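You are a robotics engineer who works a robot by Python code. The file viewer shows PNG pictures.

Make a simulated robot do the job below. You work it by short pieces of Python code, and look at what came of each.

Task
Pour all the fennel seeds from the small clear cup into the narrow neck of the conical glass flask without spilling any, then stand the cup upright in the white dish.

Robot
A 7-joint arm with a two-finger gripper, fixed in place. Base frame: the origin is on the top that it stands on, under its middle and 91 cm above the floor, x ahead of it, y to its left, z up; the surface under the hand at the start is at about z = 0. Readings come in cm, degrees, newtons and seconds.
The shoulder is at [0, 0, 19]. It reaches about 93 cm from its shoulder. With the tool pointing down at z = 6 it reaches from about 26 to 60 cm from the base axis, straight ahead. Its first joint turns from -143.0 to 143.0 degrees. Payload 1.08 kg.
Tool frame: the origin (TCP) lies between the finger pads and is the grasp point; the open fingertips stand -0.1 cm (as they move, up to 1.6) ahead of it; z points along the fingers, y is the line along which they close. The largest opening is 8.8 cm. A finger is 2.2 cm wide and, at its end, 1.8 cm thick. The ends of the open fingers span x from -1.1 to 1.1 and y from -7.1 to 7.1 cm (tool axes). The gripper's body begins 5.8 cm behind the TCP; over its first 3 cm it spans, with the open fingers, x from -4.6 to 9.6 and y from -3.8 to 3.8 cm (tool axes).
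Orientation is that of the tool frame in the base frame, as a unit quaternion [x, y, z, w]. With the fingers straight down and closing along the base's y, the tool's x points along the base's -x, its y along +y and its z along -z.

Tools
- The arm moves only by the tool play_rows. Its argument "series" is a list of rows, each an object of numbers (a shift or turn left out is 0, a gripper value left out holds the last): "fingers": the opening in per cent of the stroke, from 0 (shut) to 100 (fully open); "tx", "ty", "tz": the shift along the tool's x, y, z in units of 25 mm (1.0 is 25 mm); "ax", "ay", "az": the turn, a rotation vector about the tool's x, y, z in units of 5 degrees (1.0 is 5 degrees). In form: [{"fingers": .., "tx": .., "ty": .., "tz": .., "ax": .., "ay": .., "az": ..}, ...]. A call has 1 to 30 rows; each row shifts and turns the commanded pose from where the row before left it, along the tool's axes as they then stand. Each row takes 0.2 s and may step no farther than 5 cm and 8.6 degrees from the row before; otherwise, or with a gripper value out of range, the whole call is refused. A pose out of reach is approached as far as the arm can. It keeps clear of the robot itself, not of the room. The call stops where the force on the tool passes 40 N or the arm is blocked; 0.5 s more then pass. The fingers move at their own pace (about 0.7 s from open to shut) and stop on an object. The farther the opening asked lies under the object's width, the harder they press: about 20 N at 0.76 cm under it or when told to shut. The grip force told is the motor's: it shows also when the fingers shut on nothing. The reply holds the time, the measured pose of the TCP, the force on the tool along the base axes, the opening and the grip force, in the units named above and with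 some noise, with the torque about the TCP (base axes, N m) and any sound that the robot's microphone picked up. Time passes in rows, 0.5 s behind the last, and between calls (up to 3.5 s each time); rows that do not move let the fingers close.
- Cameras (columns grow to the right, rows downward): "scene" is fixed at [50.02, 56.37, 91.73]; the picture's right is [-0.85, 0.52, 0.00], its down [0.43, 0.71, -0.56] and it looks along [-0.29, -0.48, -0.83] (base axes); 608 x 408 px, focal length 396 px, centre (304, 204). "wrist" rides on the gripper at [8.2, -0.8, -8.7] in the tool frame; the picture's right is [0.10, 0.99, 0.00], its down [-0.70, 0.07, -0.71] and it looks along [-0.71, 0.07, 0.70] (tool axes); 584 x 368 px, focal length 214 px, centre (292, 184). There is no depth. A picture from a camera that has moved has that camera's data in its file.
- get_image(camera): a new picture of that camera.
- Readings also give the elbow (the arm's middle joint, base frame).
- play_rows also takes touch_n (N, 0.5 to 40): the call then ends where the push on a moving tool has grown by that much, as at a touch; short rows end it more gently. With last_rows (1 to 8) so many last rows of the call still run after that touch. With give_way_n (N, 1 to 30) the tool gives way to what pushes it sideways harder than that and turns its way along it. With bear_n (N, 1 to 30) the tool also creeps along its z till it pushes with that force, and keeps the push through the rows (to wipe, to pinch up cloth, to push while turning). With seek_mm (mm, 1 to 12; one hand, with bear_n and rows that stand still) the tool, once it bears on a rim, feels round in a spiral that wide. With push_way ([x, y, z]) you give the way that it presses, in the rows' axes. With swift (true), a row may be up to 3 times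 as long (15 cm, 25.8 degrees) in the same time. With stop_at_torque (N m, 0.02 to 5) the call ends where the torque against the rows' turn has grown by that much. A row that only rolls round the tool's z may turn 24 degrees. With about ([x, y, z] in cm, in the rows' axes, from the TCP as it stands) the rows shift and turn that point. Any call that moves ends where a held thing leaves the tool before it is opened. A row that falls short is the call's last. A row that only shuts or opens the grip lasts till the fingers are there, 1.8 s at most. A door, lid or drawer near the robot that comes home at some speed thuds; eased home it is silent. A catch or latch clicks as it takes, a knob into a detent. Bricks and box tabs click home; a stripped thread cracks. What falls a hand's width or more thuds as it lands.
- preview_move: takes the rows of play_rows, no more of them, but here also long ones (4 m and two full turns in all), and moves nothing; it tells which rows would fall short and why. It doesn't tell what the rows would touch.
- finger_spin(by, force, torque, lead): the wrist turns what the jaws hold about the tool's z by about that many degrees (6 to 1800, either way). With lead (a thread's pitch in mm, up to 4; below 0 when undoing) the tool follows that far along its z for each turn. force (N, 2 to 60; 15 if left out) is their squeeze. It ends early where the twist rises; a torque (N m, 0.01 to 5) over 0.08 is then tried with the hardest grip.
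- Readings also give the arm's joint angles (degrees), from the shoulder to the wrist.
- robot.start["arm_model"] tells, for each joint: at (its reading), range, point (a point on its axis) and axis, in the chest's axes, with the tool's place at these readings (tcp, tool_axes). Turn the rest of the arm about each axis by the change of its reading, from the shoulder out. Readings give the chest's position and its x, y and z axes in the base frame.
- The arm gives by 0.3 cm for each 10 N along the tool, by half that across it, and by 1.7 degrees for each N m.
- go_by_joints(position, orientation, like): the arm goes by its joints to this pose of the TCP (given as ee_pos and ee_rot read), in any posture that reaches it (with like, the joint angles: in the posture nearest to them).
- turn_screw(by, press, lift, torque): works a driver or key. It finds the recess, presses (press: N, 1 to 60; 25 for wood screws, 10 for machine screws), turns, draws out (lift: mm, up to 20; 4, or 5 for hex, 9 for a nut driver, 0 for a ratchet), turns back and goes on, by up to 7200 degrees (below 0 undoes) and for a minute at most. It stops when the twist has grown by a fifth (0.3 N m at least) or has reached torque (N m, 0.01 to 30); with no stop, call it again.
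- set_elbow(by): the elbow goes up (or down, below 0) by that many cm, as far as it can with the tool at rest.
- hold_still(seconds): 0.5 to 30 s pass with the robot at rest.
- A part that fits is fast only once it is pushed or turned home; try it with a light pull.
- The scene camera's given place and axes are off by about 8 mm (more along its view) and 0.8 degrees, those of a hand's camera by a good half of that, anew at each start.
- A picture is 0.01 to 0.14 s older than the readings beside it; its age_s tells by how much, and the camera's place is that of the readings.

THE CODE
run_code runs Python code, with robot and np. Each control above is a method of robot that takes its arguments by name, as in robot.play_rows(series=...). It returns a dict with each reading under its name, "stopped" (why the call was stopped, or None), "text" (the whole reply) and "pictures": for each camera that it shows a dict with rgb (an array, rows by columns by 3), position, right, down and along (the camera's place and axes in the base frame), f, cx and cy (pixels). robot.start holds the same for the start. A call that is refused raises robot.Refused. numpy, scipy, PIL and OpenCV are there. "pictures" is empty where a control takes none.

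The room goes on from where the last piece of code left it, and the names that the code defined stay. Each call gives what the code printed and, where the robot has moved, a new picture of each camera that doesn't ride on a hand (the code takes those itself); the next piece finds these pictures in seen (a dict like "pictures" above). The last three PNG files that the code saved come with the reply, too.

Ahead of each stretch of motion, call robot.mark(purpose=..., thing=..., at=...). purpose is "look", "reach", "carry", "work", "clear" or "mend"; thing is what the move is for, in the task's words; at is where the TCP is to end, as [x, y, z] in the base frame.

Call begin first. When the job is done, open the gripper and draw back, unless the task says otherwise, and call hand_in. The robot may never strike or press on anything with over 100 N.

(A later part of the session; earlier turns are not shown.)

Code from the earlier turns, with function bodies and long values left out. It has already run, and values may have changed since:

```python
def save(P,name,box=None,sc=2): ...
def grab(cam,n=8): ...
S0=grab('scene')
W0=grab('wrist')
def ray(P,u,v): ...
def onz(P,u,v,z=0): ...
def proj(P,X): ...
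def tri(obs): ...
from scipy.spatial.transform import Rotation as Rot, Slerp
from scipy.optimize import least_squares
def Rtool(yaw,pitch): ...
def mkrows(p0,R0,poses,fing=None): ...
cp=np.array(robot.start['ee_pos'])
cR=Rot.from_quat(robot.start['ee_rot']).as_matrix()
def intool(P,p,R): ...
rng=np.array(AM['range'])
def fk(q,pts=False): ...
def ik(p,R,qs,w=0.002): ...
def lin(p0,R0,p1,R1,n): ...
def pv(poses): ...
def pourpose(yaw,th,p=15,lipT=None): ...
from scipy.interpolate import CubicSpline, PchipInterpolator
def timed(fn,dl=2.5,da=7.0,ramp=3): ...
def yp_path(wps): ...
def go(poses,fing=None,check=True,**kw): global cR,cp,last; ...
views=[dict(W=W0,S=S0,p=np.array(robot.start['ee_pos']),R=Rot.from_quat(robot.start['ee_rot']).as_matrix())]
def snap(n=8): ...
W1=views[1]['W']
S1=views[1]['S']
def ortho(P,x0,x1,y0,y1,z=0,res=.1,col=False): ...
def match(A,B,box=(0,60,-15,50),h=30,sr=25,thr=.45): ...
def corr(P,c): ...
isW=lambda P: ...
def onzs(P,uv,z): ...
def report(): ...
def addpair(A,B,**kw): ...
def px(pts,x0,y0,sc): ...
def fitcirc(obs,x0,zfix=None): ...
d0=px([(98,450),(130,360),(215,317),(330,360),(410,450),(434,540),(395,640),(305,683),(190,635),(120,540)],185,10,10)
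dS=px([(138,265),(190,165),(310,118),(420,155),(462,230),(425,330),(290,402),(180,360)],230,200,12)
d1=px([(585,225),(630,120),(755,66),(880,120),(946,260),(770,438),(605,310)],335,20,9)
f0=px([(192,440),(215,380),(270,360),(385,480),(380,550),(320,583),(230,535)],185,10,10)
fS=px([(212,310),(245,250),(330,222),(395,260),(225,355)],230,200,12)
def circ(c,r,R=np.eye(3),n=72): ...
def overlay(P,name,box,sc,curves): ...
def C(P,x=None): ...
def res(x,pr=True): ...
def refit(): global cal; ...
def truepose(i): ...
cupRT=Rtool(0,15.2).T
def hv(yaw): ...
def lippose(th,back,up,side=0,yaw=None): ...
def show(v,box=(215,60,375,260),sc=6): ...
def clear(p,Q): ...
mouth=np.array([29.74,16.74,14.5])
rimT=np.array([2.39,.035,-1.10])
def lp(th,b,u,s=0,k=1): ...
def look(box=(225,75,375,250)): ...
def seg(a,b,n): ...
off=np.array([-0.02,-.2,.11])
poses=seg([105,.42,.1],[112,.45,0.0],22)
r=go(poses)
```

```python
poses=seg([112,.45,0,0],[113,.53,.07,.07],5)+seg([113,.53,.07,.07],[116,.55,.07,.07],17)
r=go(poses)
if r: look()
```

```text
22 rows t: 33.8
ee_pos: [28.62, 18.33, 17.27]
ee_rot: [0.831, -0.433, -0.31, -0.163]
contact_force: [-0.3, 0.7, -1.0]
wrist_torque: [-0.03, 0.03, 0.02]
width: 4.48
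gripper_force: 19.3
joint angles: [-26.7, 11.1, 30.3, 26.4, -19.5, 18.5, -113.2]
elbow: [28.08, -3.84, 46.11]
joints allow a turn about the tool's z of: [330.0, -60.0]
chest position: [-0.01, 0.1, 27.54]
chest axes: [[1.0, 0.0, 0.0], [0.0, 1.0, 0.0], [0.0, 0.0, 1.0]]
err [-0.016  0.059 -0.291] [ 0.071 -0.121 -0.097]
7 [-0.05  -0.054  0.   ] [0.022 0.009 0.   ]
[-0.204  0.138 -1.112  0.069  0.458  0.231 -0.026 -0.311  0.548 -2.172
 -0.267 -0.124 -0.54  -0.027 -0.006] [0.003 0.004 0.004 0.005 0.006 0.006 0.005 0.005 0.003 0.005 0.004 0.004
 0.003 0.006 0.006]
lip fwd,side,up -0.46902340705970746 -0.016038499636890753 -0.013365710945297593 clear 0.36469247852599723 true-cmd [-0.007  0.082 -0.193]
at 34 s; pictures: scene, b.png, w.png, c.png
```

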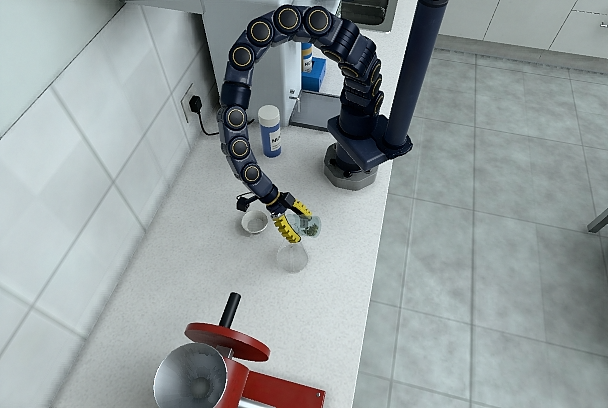

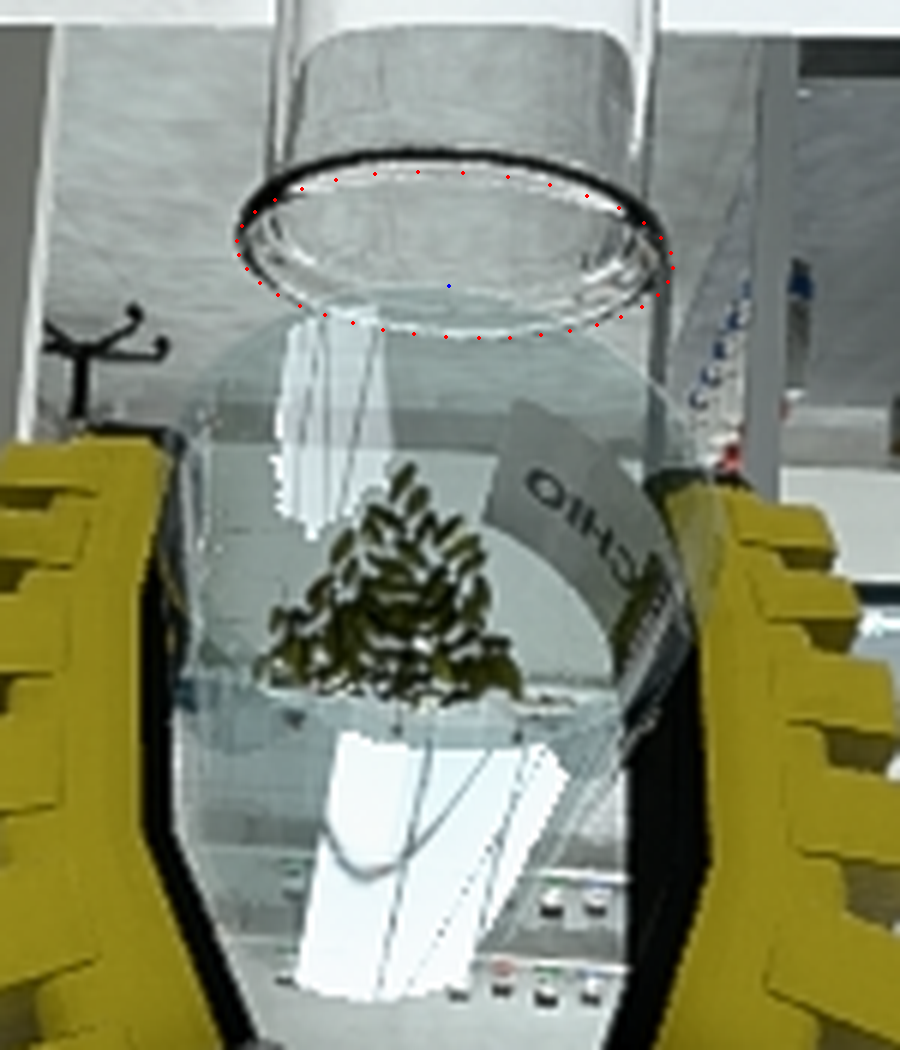

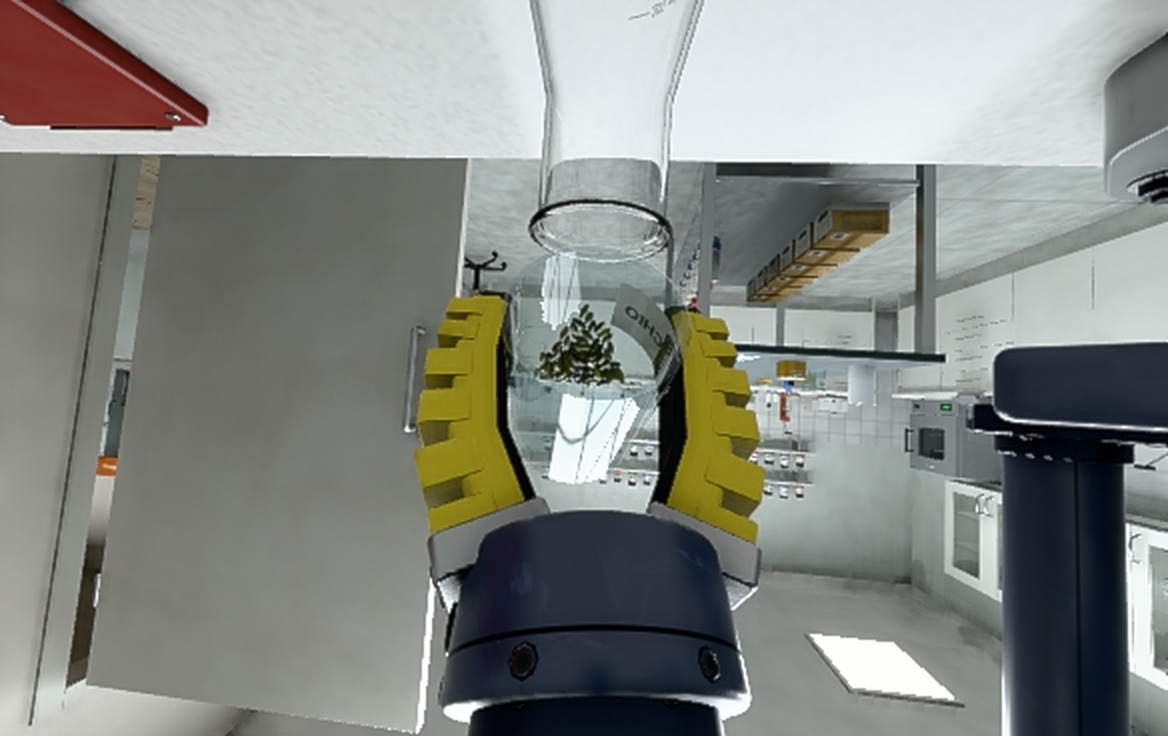

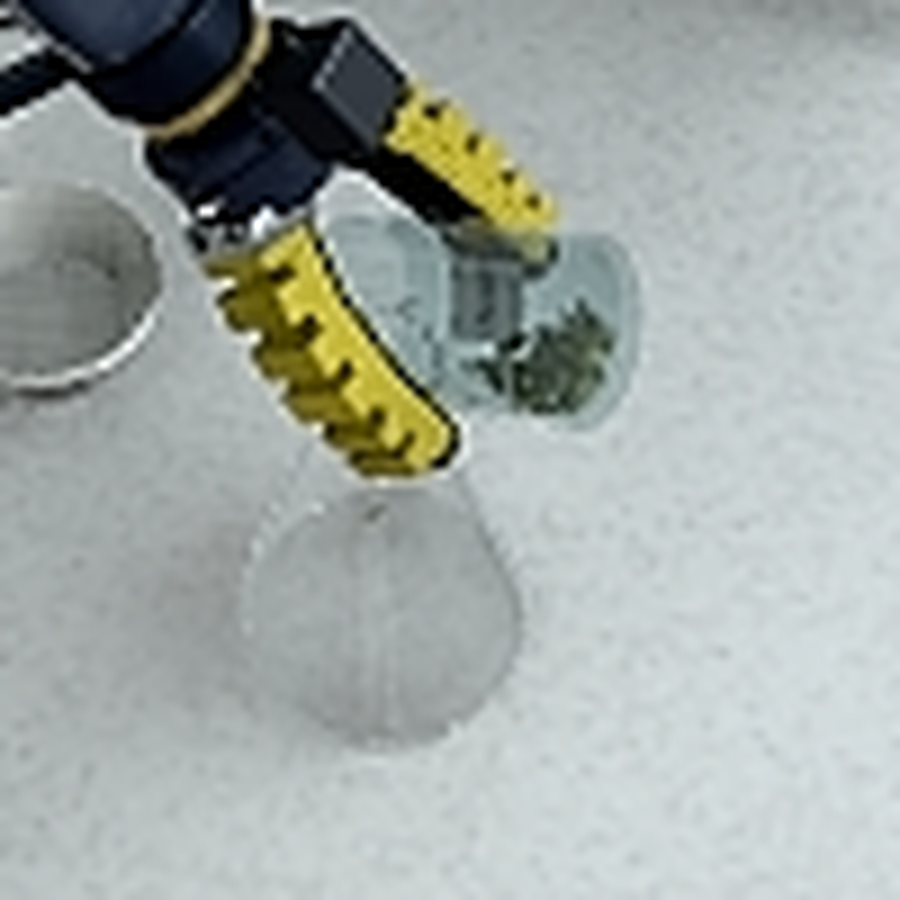

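```python
poses=seg([116,.55,.07,.07],[117,.57,-.04,.07],4)+seg([117,.57,-.04,.07],[121,.6,-.07,.07],18)
r=go(poses)
if r: look()
```

```text
22 rows t: 38.7
ee_pos: [28.82, 18.19, 17.28]
ee_rot: [0.816, -0.426, -0.347, -0.182]
contact_force: [0.0, -0.2, 0.0]
wrist_torque: [-0.01, 0.03, 0.05]
width: 4.48
gripper_force: 19.4
joint angles: [-25.6, 12.1, 30.3, 25.7, -13.3, 19.7, -120.0]
elbow: [28.58, -4.4, 45.31]
joints allow a turn about the tool's z of: [330.0, -50.0]
chest position: [-0.01, 0.1, 27.54]
chest axes: [[1.0, 0.0, 0.0], [0.0, 1.0, 0.0], [0.0, 0.0, 1.0]]
err [ 0.065  0.088 -0.259] [ 0.14   0.002 -0.168]
5 [-0.133  0.063  0.   ] [0.042 0.072 0.   ]
[-0.204  0.139 -1.1    0.066  0.461  0.228 -0.032 -0.307  0.561 -2.146
 -0.267 -0.127 -0.542 -0.028 -0.012] [0.003 0.004 0.004 0.005 0.006 0.006 0.005 0.005 0.003 0.005 0.004 0.004
 0.002 0.006 0.006 0.01 ]
lip fwd,side,up -0.5203440138735509 0.02654829396013793 -0.12458902652760706 clear 0.2521266990630316 true-cmd [ 0.039  0.103 -0.16 ]
at 39 s; pictures: scene, b.png, w.png, c.png
```

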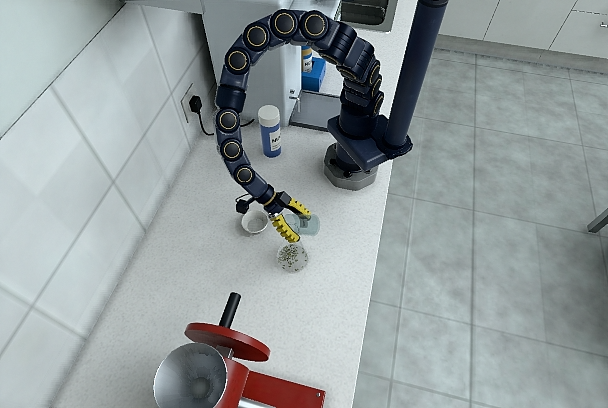

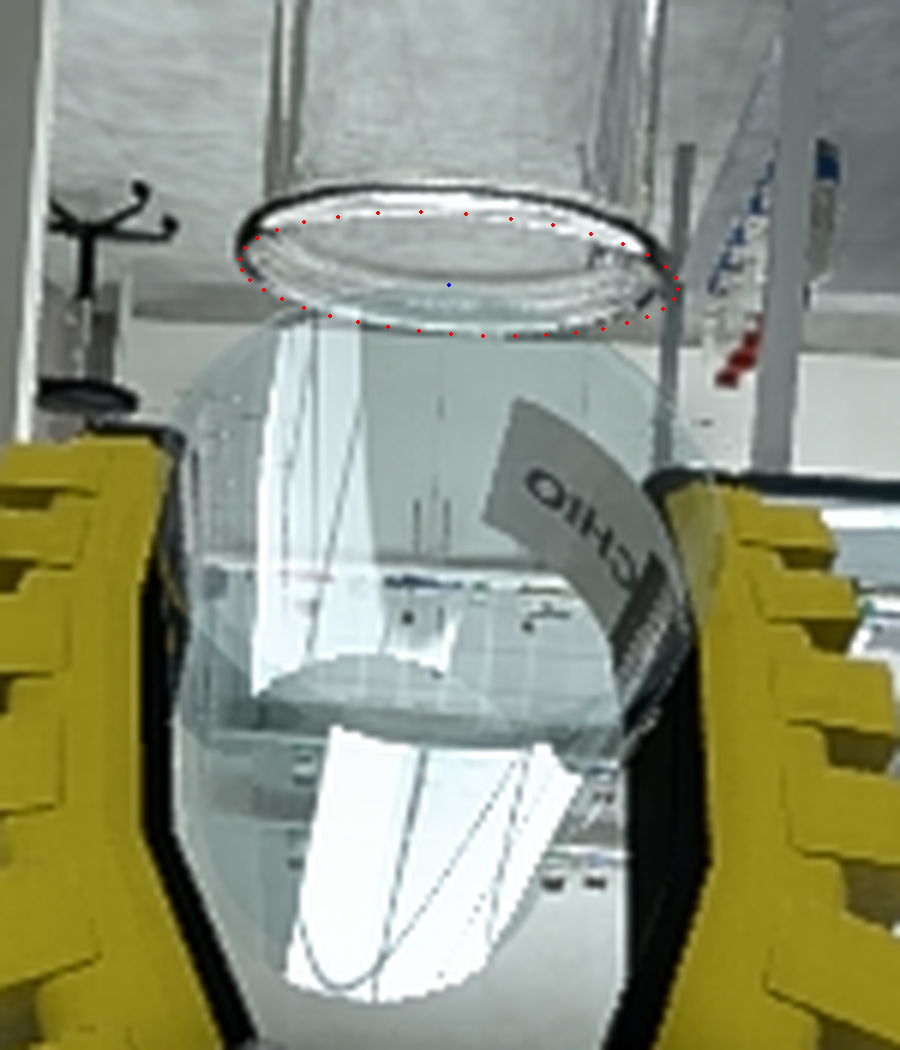

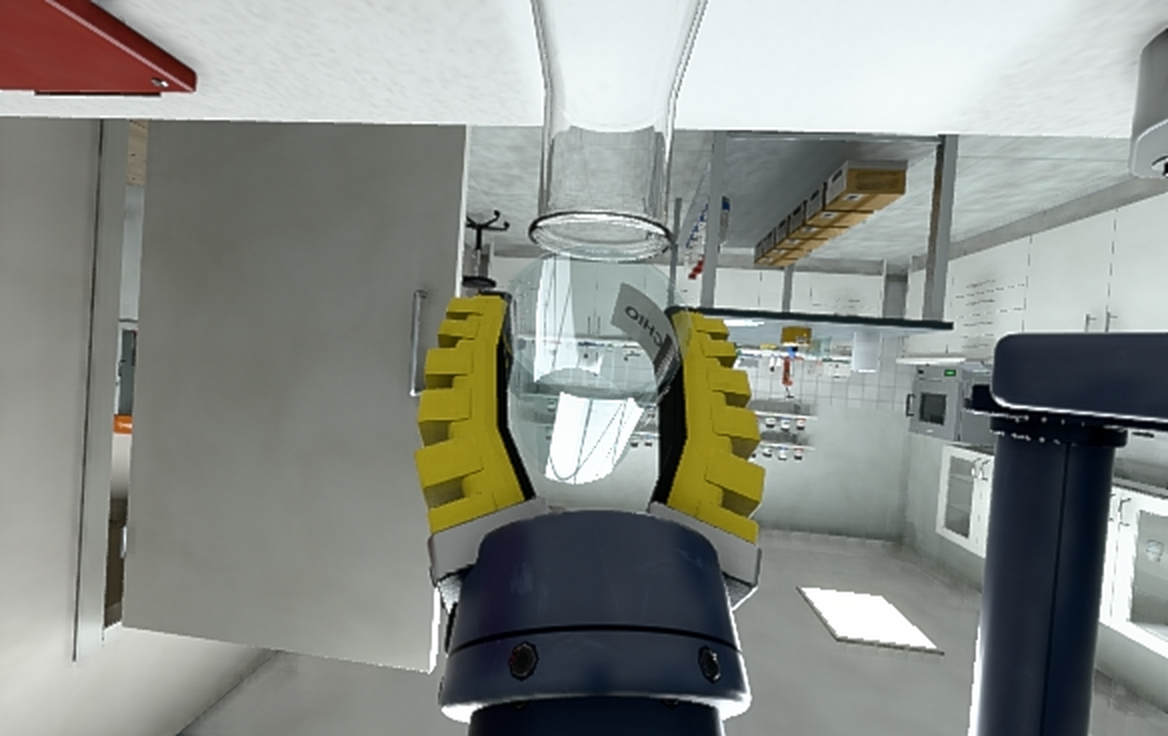

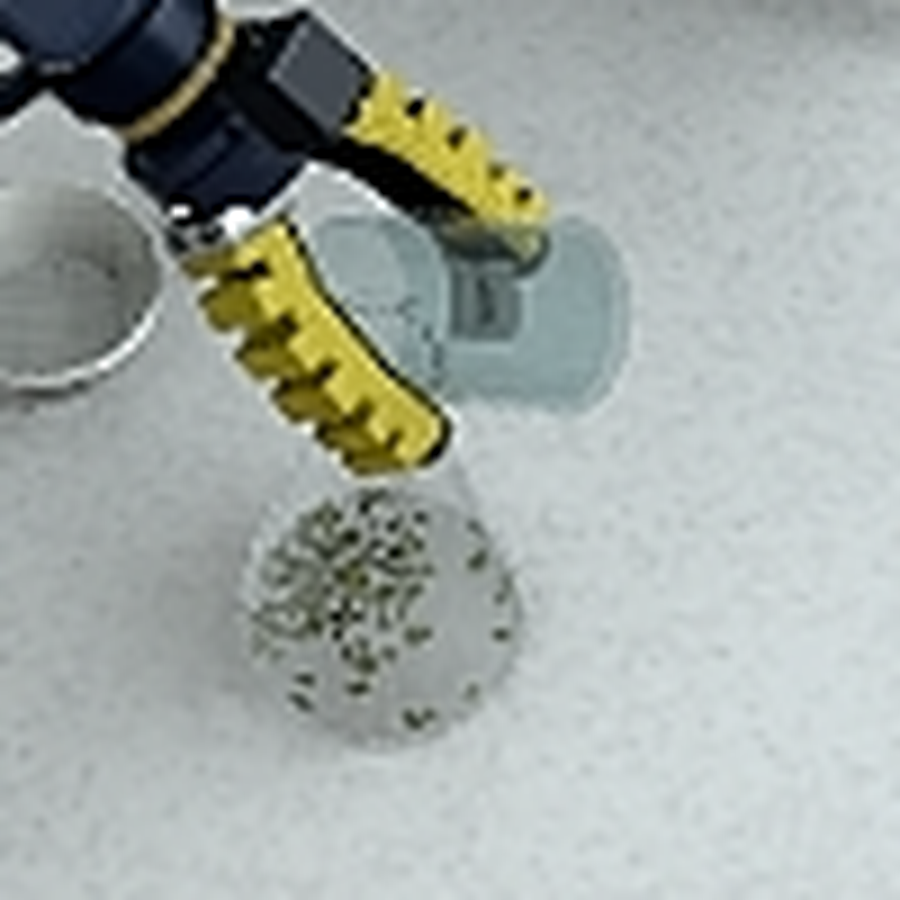

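```python
Sn=grab('scene');save(Sn,'c.png',(170,140,410,400),4)
dr=fitcirc([(W1,d1),(W0,d0),(S0,dS)],[33.7,3.4,2.6,3.5])[0];df=fitcirc([(W0,f0),(S0,fS)],[33.7,3.4,.3,2.3])[0];print(dr,df)
dishc=np.r_[(dr[:2]+df[:2])/2,0];baseT=rimT-7.03*cupRT[:,2]
dyaw=92;Rd=Rtool(dyaw,15);pp=dishc+[0,0,4.3]-Rd@baseT;print(pp)
def ypr_path(wps):
    w=np.array(wps,float);d=np.r_[0,np.cumsum(np.maximum(np.linalg.norm(np.diff(w[:,:3],axis=0),axis=1)/1.2,np.linalg.norm(np.diff(w[:,3:],axis=0),axis=1)/8))];d/=d[-1]
    sp=PchipInterpolator(d,w)
    return lambda s:(sp(s)[:3],Rtool(*sp(s)[3:5])@Rot.from_euler('z',sp(s)[5],degrees=True).as_matrix())
fn=ypr_path([[*cp,125,44,-180],[*(cp+[.4,-.4,3]),124,44,-171],[32.5,12,22.5,112,38,-112],[33.8,5,16.5,98,24,-38],[*pp,dyaw,15,0]])
print(np.abs(fn(0)[1]-cR).max())
P5=timed(fn,dl=1.7,da=8.3,ramp=2.5)
cuppts=np.concatenate([circ(rimT-h*cupRT[:,2],2.4,cupRT,24) for h in np.linspace(0,7,8)])
fpts=np.array([[x,y,z] for x in(-1.1,1.1) for y in(-4.6,-2.4,2.4,4.6) for z in np.linspace(-6,1.6,6)]+[[x,y,z] for x in(-6.5,0,5,10.5) for y in(-3.8,3.8) for z in(-5.8,-11)])
def fl(p,Q):
    X=p+np.r_[cuppts,fpts]@Q.T;r=np.hypot(*(X[:,:2]-mouth[:2]).T);zs=np.linspace(0,14.55,60);rs=np.interp(zs,[0,1,10.5,14.55],[4,4,1.9,1.9])
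    return np.hypot(np.maximum(r[:,None]-rs,0),X[:,2:3]-zs).min()
print(len(P5),[round(float(fl(*p)),1) for p in P5])
print(pv(P5[1::2]+[P5[-1],(pp-[0,0,4],Rd),(pp-[0,0,3]-Rd[:,2]*5,Rd),(pp+[0,-6,10],Rtool(dyaw,30))]))
```

```text
[33.714  3.522  2.815  3.59 ] [33.661  3.458  0.416  2.23 ]
[33.638  3.908  8.737]
2.220446049250313e-16
28 [0.5, 1.7, 3.1, 3.6, 4.0, 4.4, 4.6, 4.9, 5.2, 5.7, 6.1, 6.5, 6.8, 7.1, 7.2, 7.4, 7.6, 7.9, 8.1, 8.4, 8.7, 8.8, 8.9, 9.0, 9.0, 8.5, 8.2, 8.0]
every row is in reach
at 39 s; pictures: scene, c.png
```

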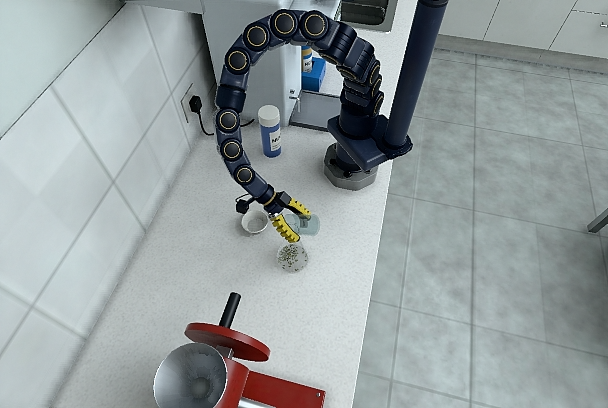

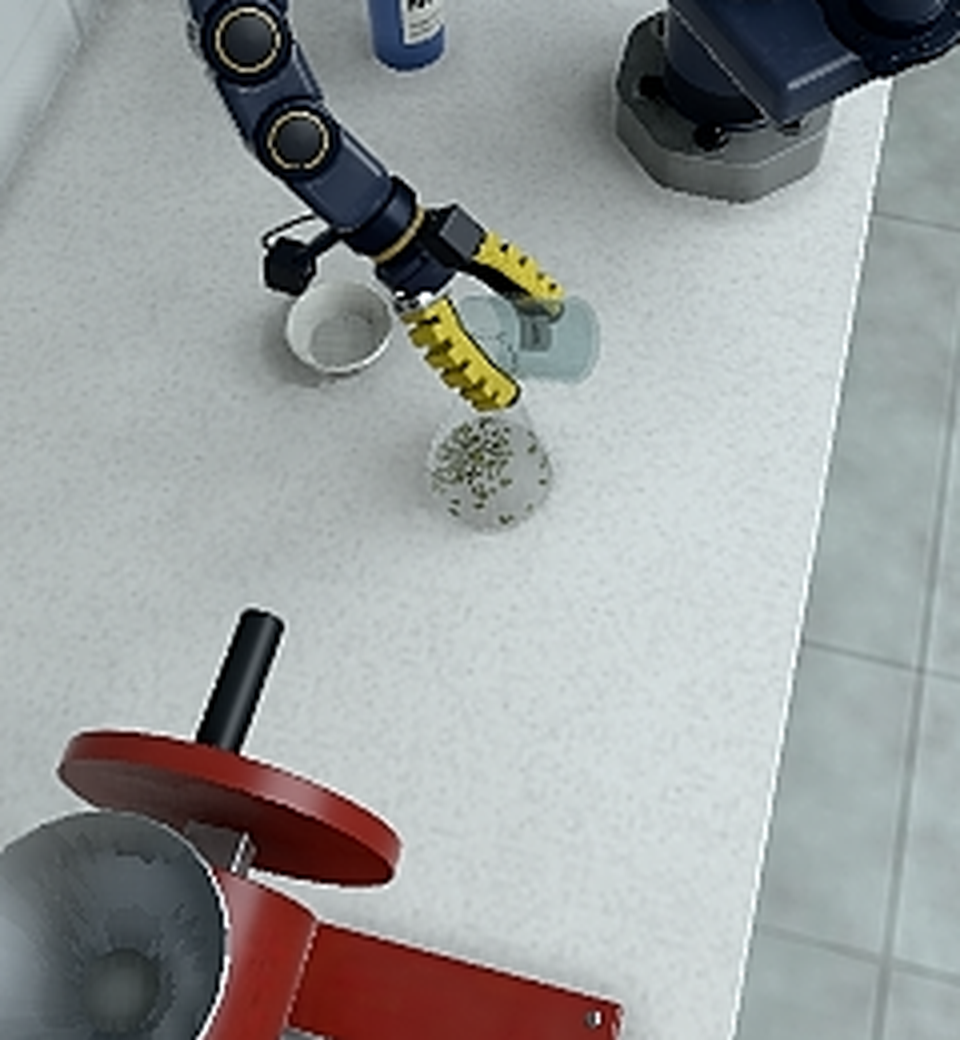

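```python
s=C(S1)
for p in [(195,140),(60,400)]:
    X=onz(s,*p);print('wall',X,(X[1]-X[0])/2**.5)
print('bottle',onz(s,272.5,152),onz(s,269,112,17))
for p in [(0,137),(125,2)]:
    o,d=ray(s,*p);n=np.array([-1,1,0])/2**.5;print('panel',o+d*(-49.5-o@n)/(d@n))
qn=np.array(last['joint angles']);print(fk(qn,1),last['ee_pos'])
for y in (80,86,92):
  for j3 in (5,25):
    q,e_=ik(pp-[0,0,4],Rtool(y,15),np.array([10,28,j3,22,60,28,10.]));print(y,q.round(0),round(e_,2),fk(q,1)[3:7].round(0).tolist())
```

```text
wall [ 35.847 -34.946   0.   ] -50.058507450742084
wall [88.892 20.461  0.   ] -48.38751628170604
bottle [ 17.06  -17.937   0.   ] [ 17.204 -17.461  17.   ]
panel [68.803 -1.2   49.487]
panel [ 41.777 -28.226  49.556]
[[ 0.     0.    19.1  ]
 [ 0.78   0.372 38.78 ]
 [ 6.751  3.266 47.818]
 [25.574 -6.347 50.141]
 [28.755 -3.622 46.413]
 [28.545  5.524 35.037]
 [26.066  9.072 30.881]
 [21.311 15.86  22.923]] [28.82, 18.19, 17.28]
80 [23. 32.  9. 16. 58. 29. 16.] 0.0 [[25.0, -17.0, 27.0], [26.0, -18.0, 22.0], [31.0, -13.0, 9.0], [32.0, -7.0, 8.0]]
80 [ 8. 32. 18. 16. 54. 30. 18.] 0.0 [[25.0, -15.0, 28.0], [26.0, -17.0, 23.0], [31.0, -13.0, 9.0], [32.0, -7.0, 8.0]]
86 [22. 32.  8. 14. 54. 31. 22.] 0.0 [[26.0, -16.0, 27.0], [28.0, -18.0, 22.0], [32.0, -13.0, 9.0], [33.0, -7.0, 8.0]]
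86 [ 8. 32. 17. 14. 52. 32. 22.] 0.0 [[25.0, -14.0, 27.0], [27.0, -16.0, 23.0], [32.0, -13.0, 9.0], [33.0, -7.0, 8.0]]
92 [21. 32.  7. 13. 52. 32. 26.] 0.0 [[26.0, -15.0, 27.0], [29.0, -17.0, 22.0], [34.0, -13.0, 9.0], [34.0, -7.0, 8.0]]
92 [ 8. 32. 15. 12. 50. 34. 26.] 0.0 [[26.0, -13.0, 27.0], [28.0, -16.0, 22.0], [34.0, -13.0, 9.0], [34.0, -7.0, 8.0]]
at 39 s; pictures: none, as the robot has not moved
```

```python
D=[([-37.1,2.9,-0.3,16.6,0.6,34.9,37.3],[26.5,20.33,46.35],[11.38,8.51,67.34]),
([-56.3,16.5,-16.1,16.8,-22.0,27.6,-56.9],[27.44,36.08,22.75],[7.69,32.32,48.23]),
([-49.6,32.6,-20.1,8.6,-69.4,32.5,-45.1],[32.61,42.63,6.87],[10.08,36.62,25.88]),
([-47.9,33.7,-16.0,8.6,-76.8,30.1,-44.6],[38.53,40.5,4.42],[14.79,35.49,23.84]),
([-56.7,11.3,-3.5,28.5,-28.7,16.3,-42.6],[26.22,22.04,17.07],[13.59,24.36,51.8]),
([-38.3,8.2,16.0,30.2,-39.7,13.0,-68.1],[27.74,19.54,17.09],[23.85,7.82,52.88]),
([-33.5,8.6,27.8,28.8,-43.2,15.5,-82.5],[28.14,19.09,16.98],[26.22,0.38,49.46]),
([-25.6,12.1,30.3,25.7,-13.3,19.7,-120.0],[28.82,18.19,17.28],[28.58,-4.4,45.31])]
def fk2(q,L):
    E=lambda a,t:Rot.from_euler(a,t,degrees=True).as_matrix()
    R=E('z',-q[0]);p=np.zeros(3);pts=[]
    for l,a,t in [(L[0],'y',q[1]),(L[1],'y',q[1]),(L[1],'y',q[1]),(L[2],'x',q[2]),(L[3],'x',q[2]),(L[4],'y',q[3]),(L[5],'y',q[3]),(L[5],'y',q[3]),(L[5],'y',q[3]),(L[6]/2,'z',q[4]),(L[6]/2,'y',q[5]),(L[7],'y',q[5]),(L[7],'y',q[5]),(L[8],'z',q[6])]:
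        p=p+R[:,2]*l;pts.append(p);R=R@E(a,t)
    return np.array(pts),R
L0=np.array([28,5.5,5.5,5.5,5.5,5.5,13,5.5,14.])
f=lambda L:np.r_[np.concatenate([np.r_[fk2(q,L)[0][-1]-p,fk2(q,L)[0][7]-el] for q,p,el in D]),(L-L0)*.02]
so=least_squares(f,L0);L=so.x;print(L,np.abs(so.fun).max(),fk2(D[0][0],L)[1].round(2))
def ik2(p,R,qs):
    def f(q):
        a,B=fk2(q,L);return np.r_[a[-1]-p,np.degrees(Rot.from_matrix(B@R.T).as_rotvec())*.5,.3*(q[2]-qs[2])]
    r=least_squares(f,qs,bounds=(rng[:,0],rng[:,1]),max_nfev=50);return r.x,np.linalg.norm(r.fun[:6])
for y in (85,95,105):
  for j3 in (0,15,30):
    q,e_=ik2(pp-[0,0,4],Rtool(y,15),np.array([10,28,j3,22,60,28,10.]));A=fk2(q,L)[0]
    A=np.concatenate([np.linspace(a,b,5) for a,b in zip(A[:-1],A[1:])])
    db=np.hypot(np.maximum(np.hypot(A[:,0]-17.1,A[:,1]+17.7)-3,0),np.maximum(A[:,2]-17,0)).min()
    print(y,q.round(0),round(e_,2),'bottle',round(db,1),'wall',round(((A[:,1]-A[:,0])/2**.5).min()+49.5,1))
```

```text
[25.144  6.184  9.015  0.124  5.449  8.247  6.178  4.09  20.38 ] 3.2185545401358446 [[-1. -0.  0.]
 [-0.  1.  0.]
 [-0.  0. -1.]]
85 [33. 26.  0. 27. 64. 24. -6.] 0.0 bottle 11.7 wall 11.5
85 [20. 26. 15. 26. 45. 22.  1.] 0.0 bottle 11.6 wall 12.0
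85 [ 4. 26. 30. 23. 28. 24. 11.] 0.0 bottle 10.4 wall 13.3
95 [30. 27.  0. 24. 54. 26.  3.] 0.0 bottle 15.3 wall 10.0
95 [15. 27. 15. 23. 38. 26.  8.] 0.0 bottle 14.9 wall 10.2
95 [-5. 28. 30. 19. 27. 30. 15.] 0.0 bottle 13.6 wall 11.2
105 [27. 28.  0. 21. 46. 28. 11.] 0.0 bottle 17.7 wall 8.2
105 [ 9. 28. 15. 19. 33. 29. 13.] 0.0 bottle 17.2 wall 8.5
105 [-13.  30.  30.  14.  28.  35.  16.] 0.0 bottle 15.9 wall 9.5
at 39 s; pictures: none, as the robot has not moved
```

```python
robot.mark(purpose='carry',thing='small clear cup to the white dish',at=(pp-[0,0,3.9]).tolist())
r=go(P5)
if r:
    v=snap(6);i=len(views)-1;v['W']['id']=i
    addpair(v['W'],S1,box=(0,70,-25,52),h=20,thr=.65);refit();p,Q=truepose(i)
    print('base',p+Q@baseT,'axis',Q@cupRT[:,2],p-cp)
    save(v['W'],'w.png',None,2)
    overlay(v['W'],'b.png',(225,110,365,265),7,[(circ(p+Q@rimT,2.38,Q@cupRT,36),'red'),(circ(p+Q@baseT,2.35,Q@cupRT,36),'blue'),(circ(dr[:3],dr[3],n=36),'green')])
    save(v['S'],'c.png',(205,160,315,280),8)
```

```text
28 rows t: 44.7
ee_pos: [33.5, 4.14, 8.42]
ee_rot: [0.553, 0.57, 0.422, -0.438]
contact_force: [0.4, -0.3, -1.2]
wrist_torque: [0.0, 0.03, -0.01]
width: 4.48
gripper_force: 19.1
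joint angles: [12.4, 24.5, 18.8, 22.9, 34.5, 26.1, 15.6]
elbow: [29.65, -18.91, 32.02]
joints allow a turn about the tool's z of: [160.0, -190.0]
chest position: [-0.01, 0.1, 27.54]
chest axes: [[1.0, 0.0, 0.0], [0.0, 1.0, 0.0], [0.0, 0.0, 1.0]]
err [-0.138  0.232 -0.317] [-0.113  0.188 -0.118]
57 [-0.037 -0.08   0.   ] [0.04  0.046 0.   ]
[-0.221  0.14  -1.098  0.066  0.463  0.229 -0.012 -0.335  0.58  -2.157
 -0.272 -0.113 -0.559  0.026 -0.007] [0.003 0.004 0.004 0.005 0.006 0.006 0.005 0.005 0.004 0.005 0.004 0.004
 0.003 0.006 0.006 0.01  0.005]
base [33.551  3.674  4.005] axis [ 0.003 -0.002  1.   ] [-0.124  0.189 -0.295]
at 45 s; pictures: scene, w.png, b.png, c.png
```

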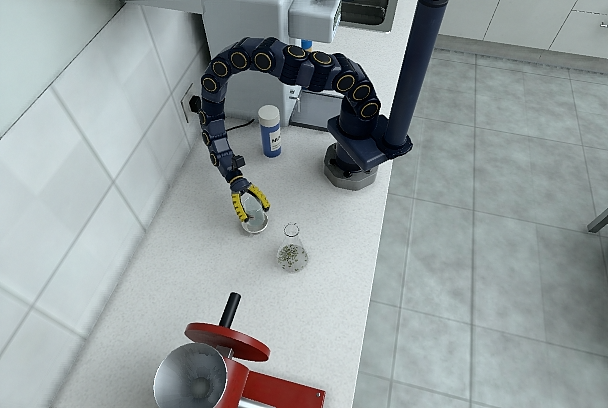

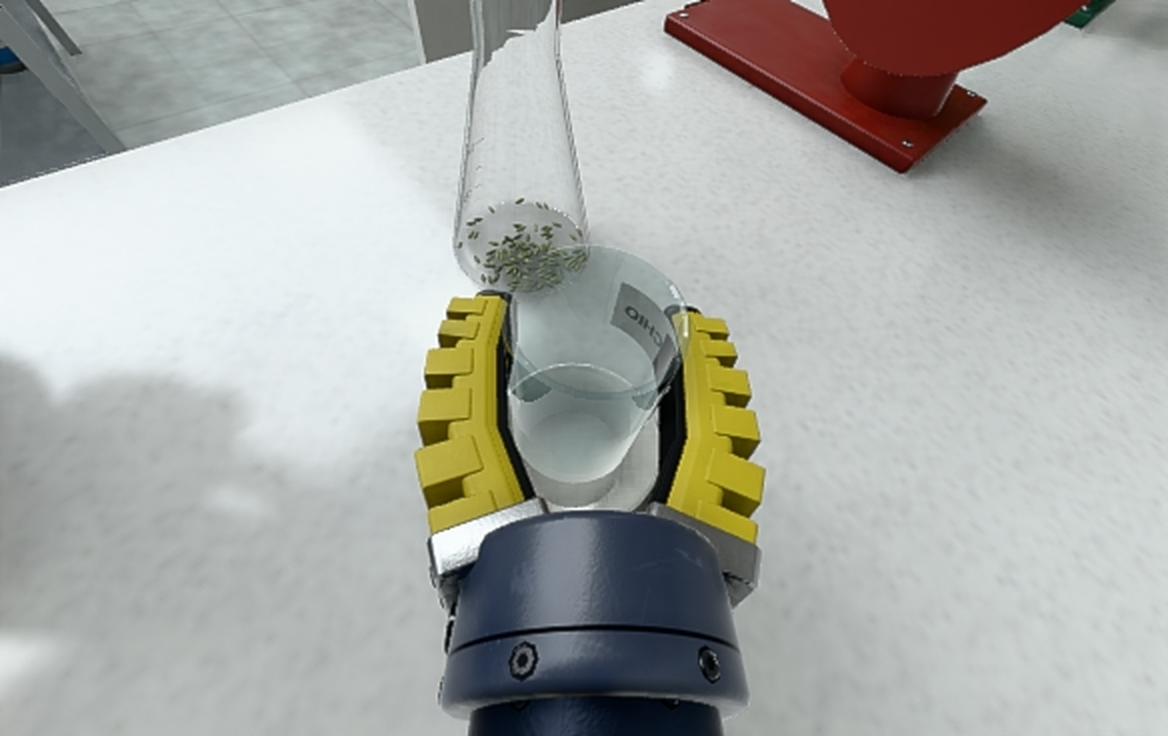

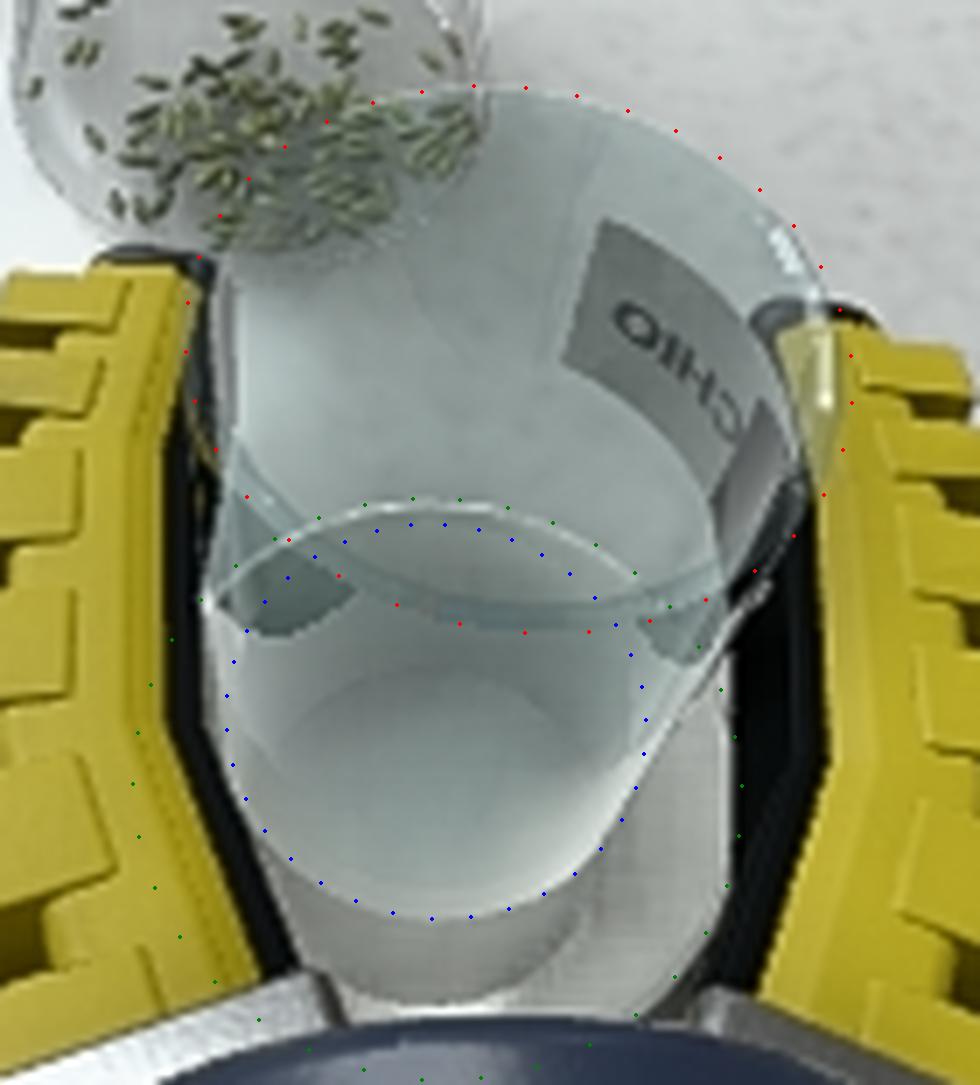

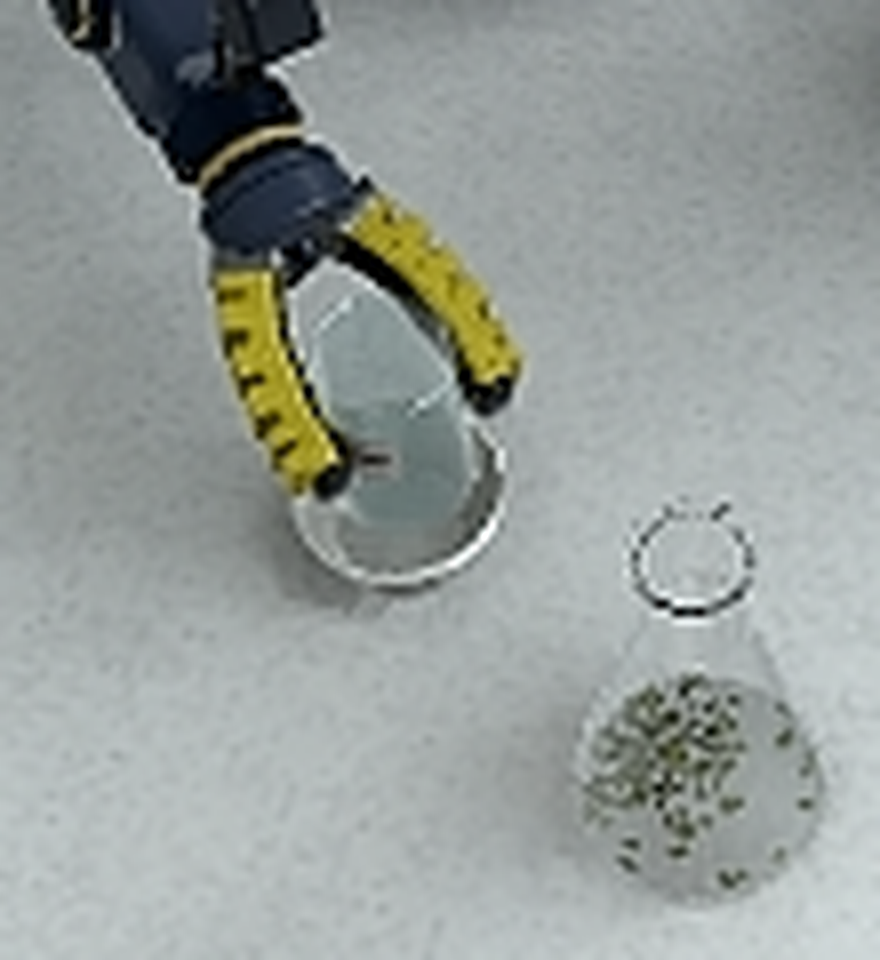

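```python
Wd=v['W']
fd=px([(290,735),(350,685),(425,670),(500,687),(565,745),(590,900),(540,965),(440,1003),(350,978)],225,110,7)
dd=px([(210,603),(300,535),(430,503),(540,522),(635,580),(690,960),(650,1005)],225,110,7)
df=fitcirc([(Wd,fd),(W0,f0),(S0,fS)],[33.7,3.4,.3,2.3]);dr2=fitcirc([(Wd,dd),(W1,d1),(W0,d0),(S0,dS)],[33.7,3.4,2.6,3.5]);print(df,dr2)
tgt=(df[0][:2]+dr2[0][:2])/2;dxy=np.r_[tgt-(p+Q@baseT)[:2],0];print(dxy)
assert np.linalg.norm(dxy)<.5
p0=cp.copy()
dz=[.4,.9,1.4,1.9,2.4,2.8,3.05,3.25,3.4,3.52,3.62,3.72,3.82]
poses=[(p0+dxy*min(1,(k+1)/3)-[0,0,d],Rd) for k,d in enumerate(dz)]
r=go(poses,touch_n=2.5)
if r:
    v=snap(6);i=len(views)-1;v['W']['id']=i
    addpair(v['W'],S1,box=(0,70,-25,52),h=20,thr=.65);refit();p,Q=truepose(i)
    print('base',p+Q@baseT,'axis',Q@cupRT[:,2],p-cp)
    overlay(v['W'],'b.png',(225,110,365,265),7,[(circ(p+Q@rimT,2.38,Q@cupRT,36),'red'),(circ(p+Q@baseT,2.35,Q@cupRT,36),'blue'),(circ(dr[:3],dr[3],n=36),'green')])
    save(v['S'],'c.png',(205,160,315,280),8)
```

```text
(array([33.7  ,  3.494,  0.418,  2.24 ]), np.float64(0.051)) (array([33.737,  3.507,  2.747,  3.585]), np.float64(0.059))
[ 0.167 -0.174  0.   ]
13 rows t: 47.7
ee_pos: [33.7, 3.84, 5.07]
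ee_rot: [0.552, 0.571, 0.422, -0.437]
contact_force: [-0.7, 0.5, 0.1]
wrist_torque: [0.0, 0.03, -0.01]
width: 4.48
gripper_force: 19.8
joint angles: [9.6, 26.9, 19.3, 21.1, 36.9, 27.2, 12.8]
elbow: [30.53, -18.23, 29.06]
joints allow a turn about the tool's z of: [160.0, -190.0]
chest position: [-0.01, 0.1, 27.54]
chest axes: [[1.0, 0.0, 0.0], [0.0, 1.0, 0.0], [0.0, 0.0, 1.0]]
stopped in row 13: the force on the tool changed by as much as was asked; the commanded pose now lies on the row's line, as far along as the tool got
err [-0.105  0.106  0.153] [-0.175  0.024 -0.038]
42 [0.033 0.16  0.   ] [0.093 0.095 0.   ]
[-0.224  0.141 -1.097  0.076  0.468  0.225 -0.004 -0.347  0.583 -2.165
 -0.273 -0.107 -0.565  0.037 -0.007] [0.003 0.004 0.004 0.005 0.006 0.006 0.005 0.005 0.004 0.005 0.004 0.004
 0.003 0.006 0.006 0.01  0.004 0.006]
base [33.757  3.427  0.576] axis [ 0.001 -0.001  1.   ] [ 0.012  0.015 -0.058]
at 48 s; pictures: scene, b.png, c.png
```

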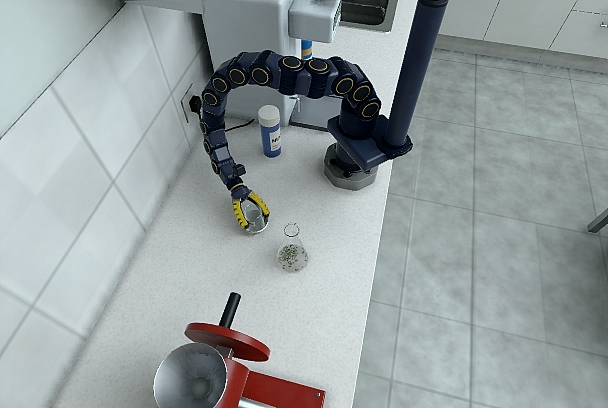

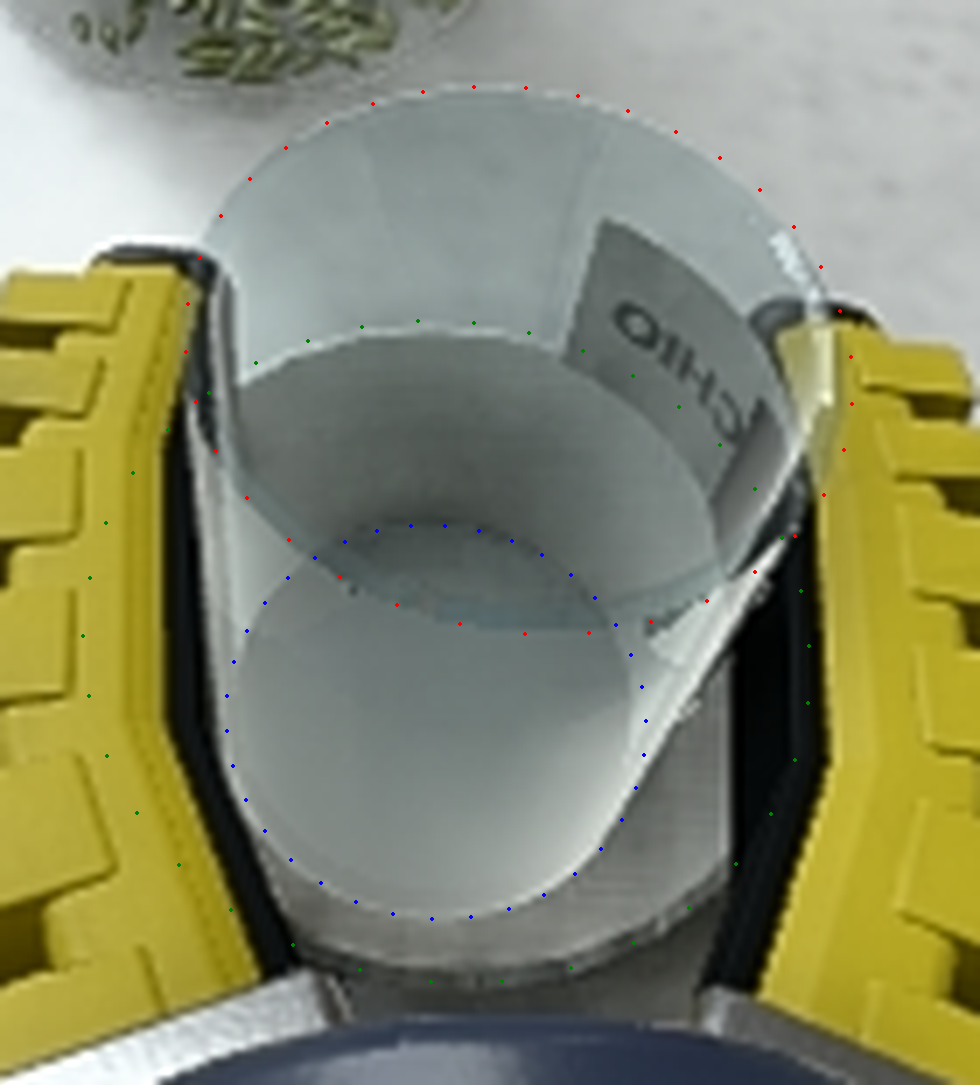

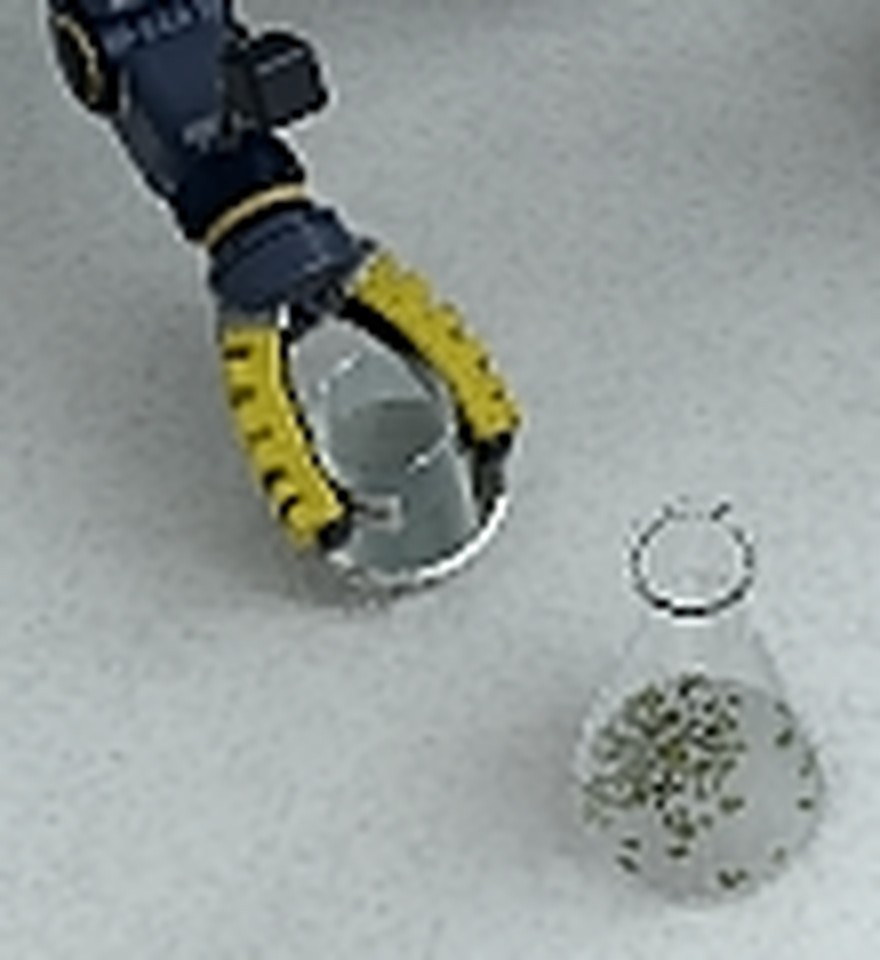

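```python
end=cp+[0,-4,12]
robot.mark(purpose='clear',thing='small clear cup',at=end.tolist())
yw=np.degrees(np.arctan2(cR[1,2],cR[0,2]));pt=-np.degrees(np.arcsin(cR[2,2]))
P6=timed(yp_path([[*cp,yw,pt],[*(cp+[0,-2.2,4.5]),yw,pt+2],[*end,yw,pt+14]]),dl=2.0)
r=go([(cp,cR)]*4+P6,[50,60,72,85]+[100]*len(P6))
if r:
    v=snap(6);i=len(views)-1;v['W']['id']=i
    addpair(v['W'],S1,box=(0,70,-25,52),h=20,thr=.65);refit()
    save(v['W'],'w.png',None,2)
    overlay(v['W'],'b.png',(220,80,360,270),6,[(circ([*tgt,7.55],2.38,n=24),'red'),(circ(dr[:3],dr[3],n=24),'green')])
    save(v['S'],'c.png',(190,140,390,330),5)
```

```text
13 rows t: 51.2
ee_pos: [33.84, -0.15, 16.97]
ee_rot: [0.6, 0.62, 0.352, -0.364]
contact_force: [-0.1, 0.6, 0.0]
wrist_torque: [0.0, 0.02, 0.01]
width: 8.76
gripper_force: 0.0
joint angles: [22.2, 16.6, 13.6, 25.7, 27.9, 23.5, 30.6]
elbow: [26.16, -19.94, 44.24]
joints allow a turn about the tool's z of: [150.0, -220.0]
chest position: [-0.01, 0.1, 27.54]
chest axes: [[1.0, 0.0, 0.0], [0.0, 1.0, 0.0], [0.0, 0.0, 1.0]]
err [ 0.14  0.01 -0.1 ] [-0.011  0.018 -0.081]
70 [-0.129 -0.046  0.   ] [0.061 0.053 0.   ]
[-0.225  0.146 -1.102  0.077  0.465  0.229 -0.002 -0.334  0.581 -2.182
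 -0.269 -0.115 -0.567  0.014 -0.008] [0.003 0.004 0.004 0.005 0.006 0.006 0.005 0.005 0.003 0.005 0.004 0.004
 0.003 0.006 0.006 0.01  0.004 0.006 0.004]
at 51 s; pictures: scene, w.png, b.png, c.png
```

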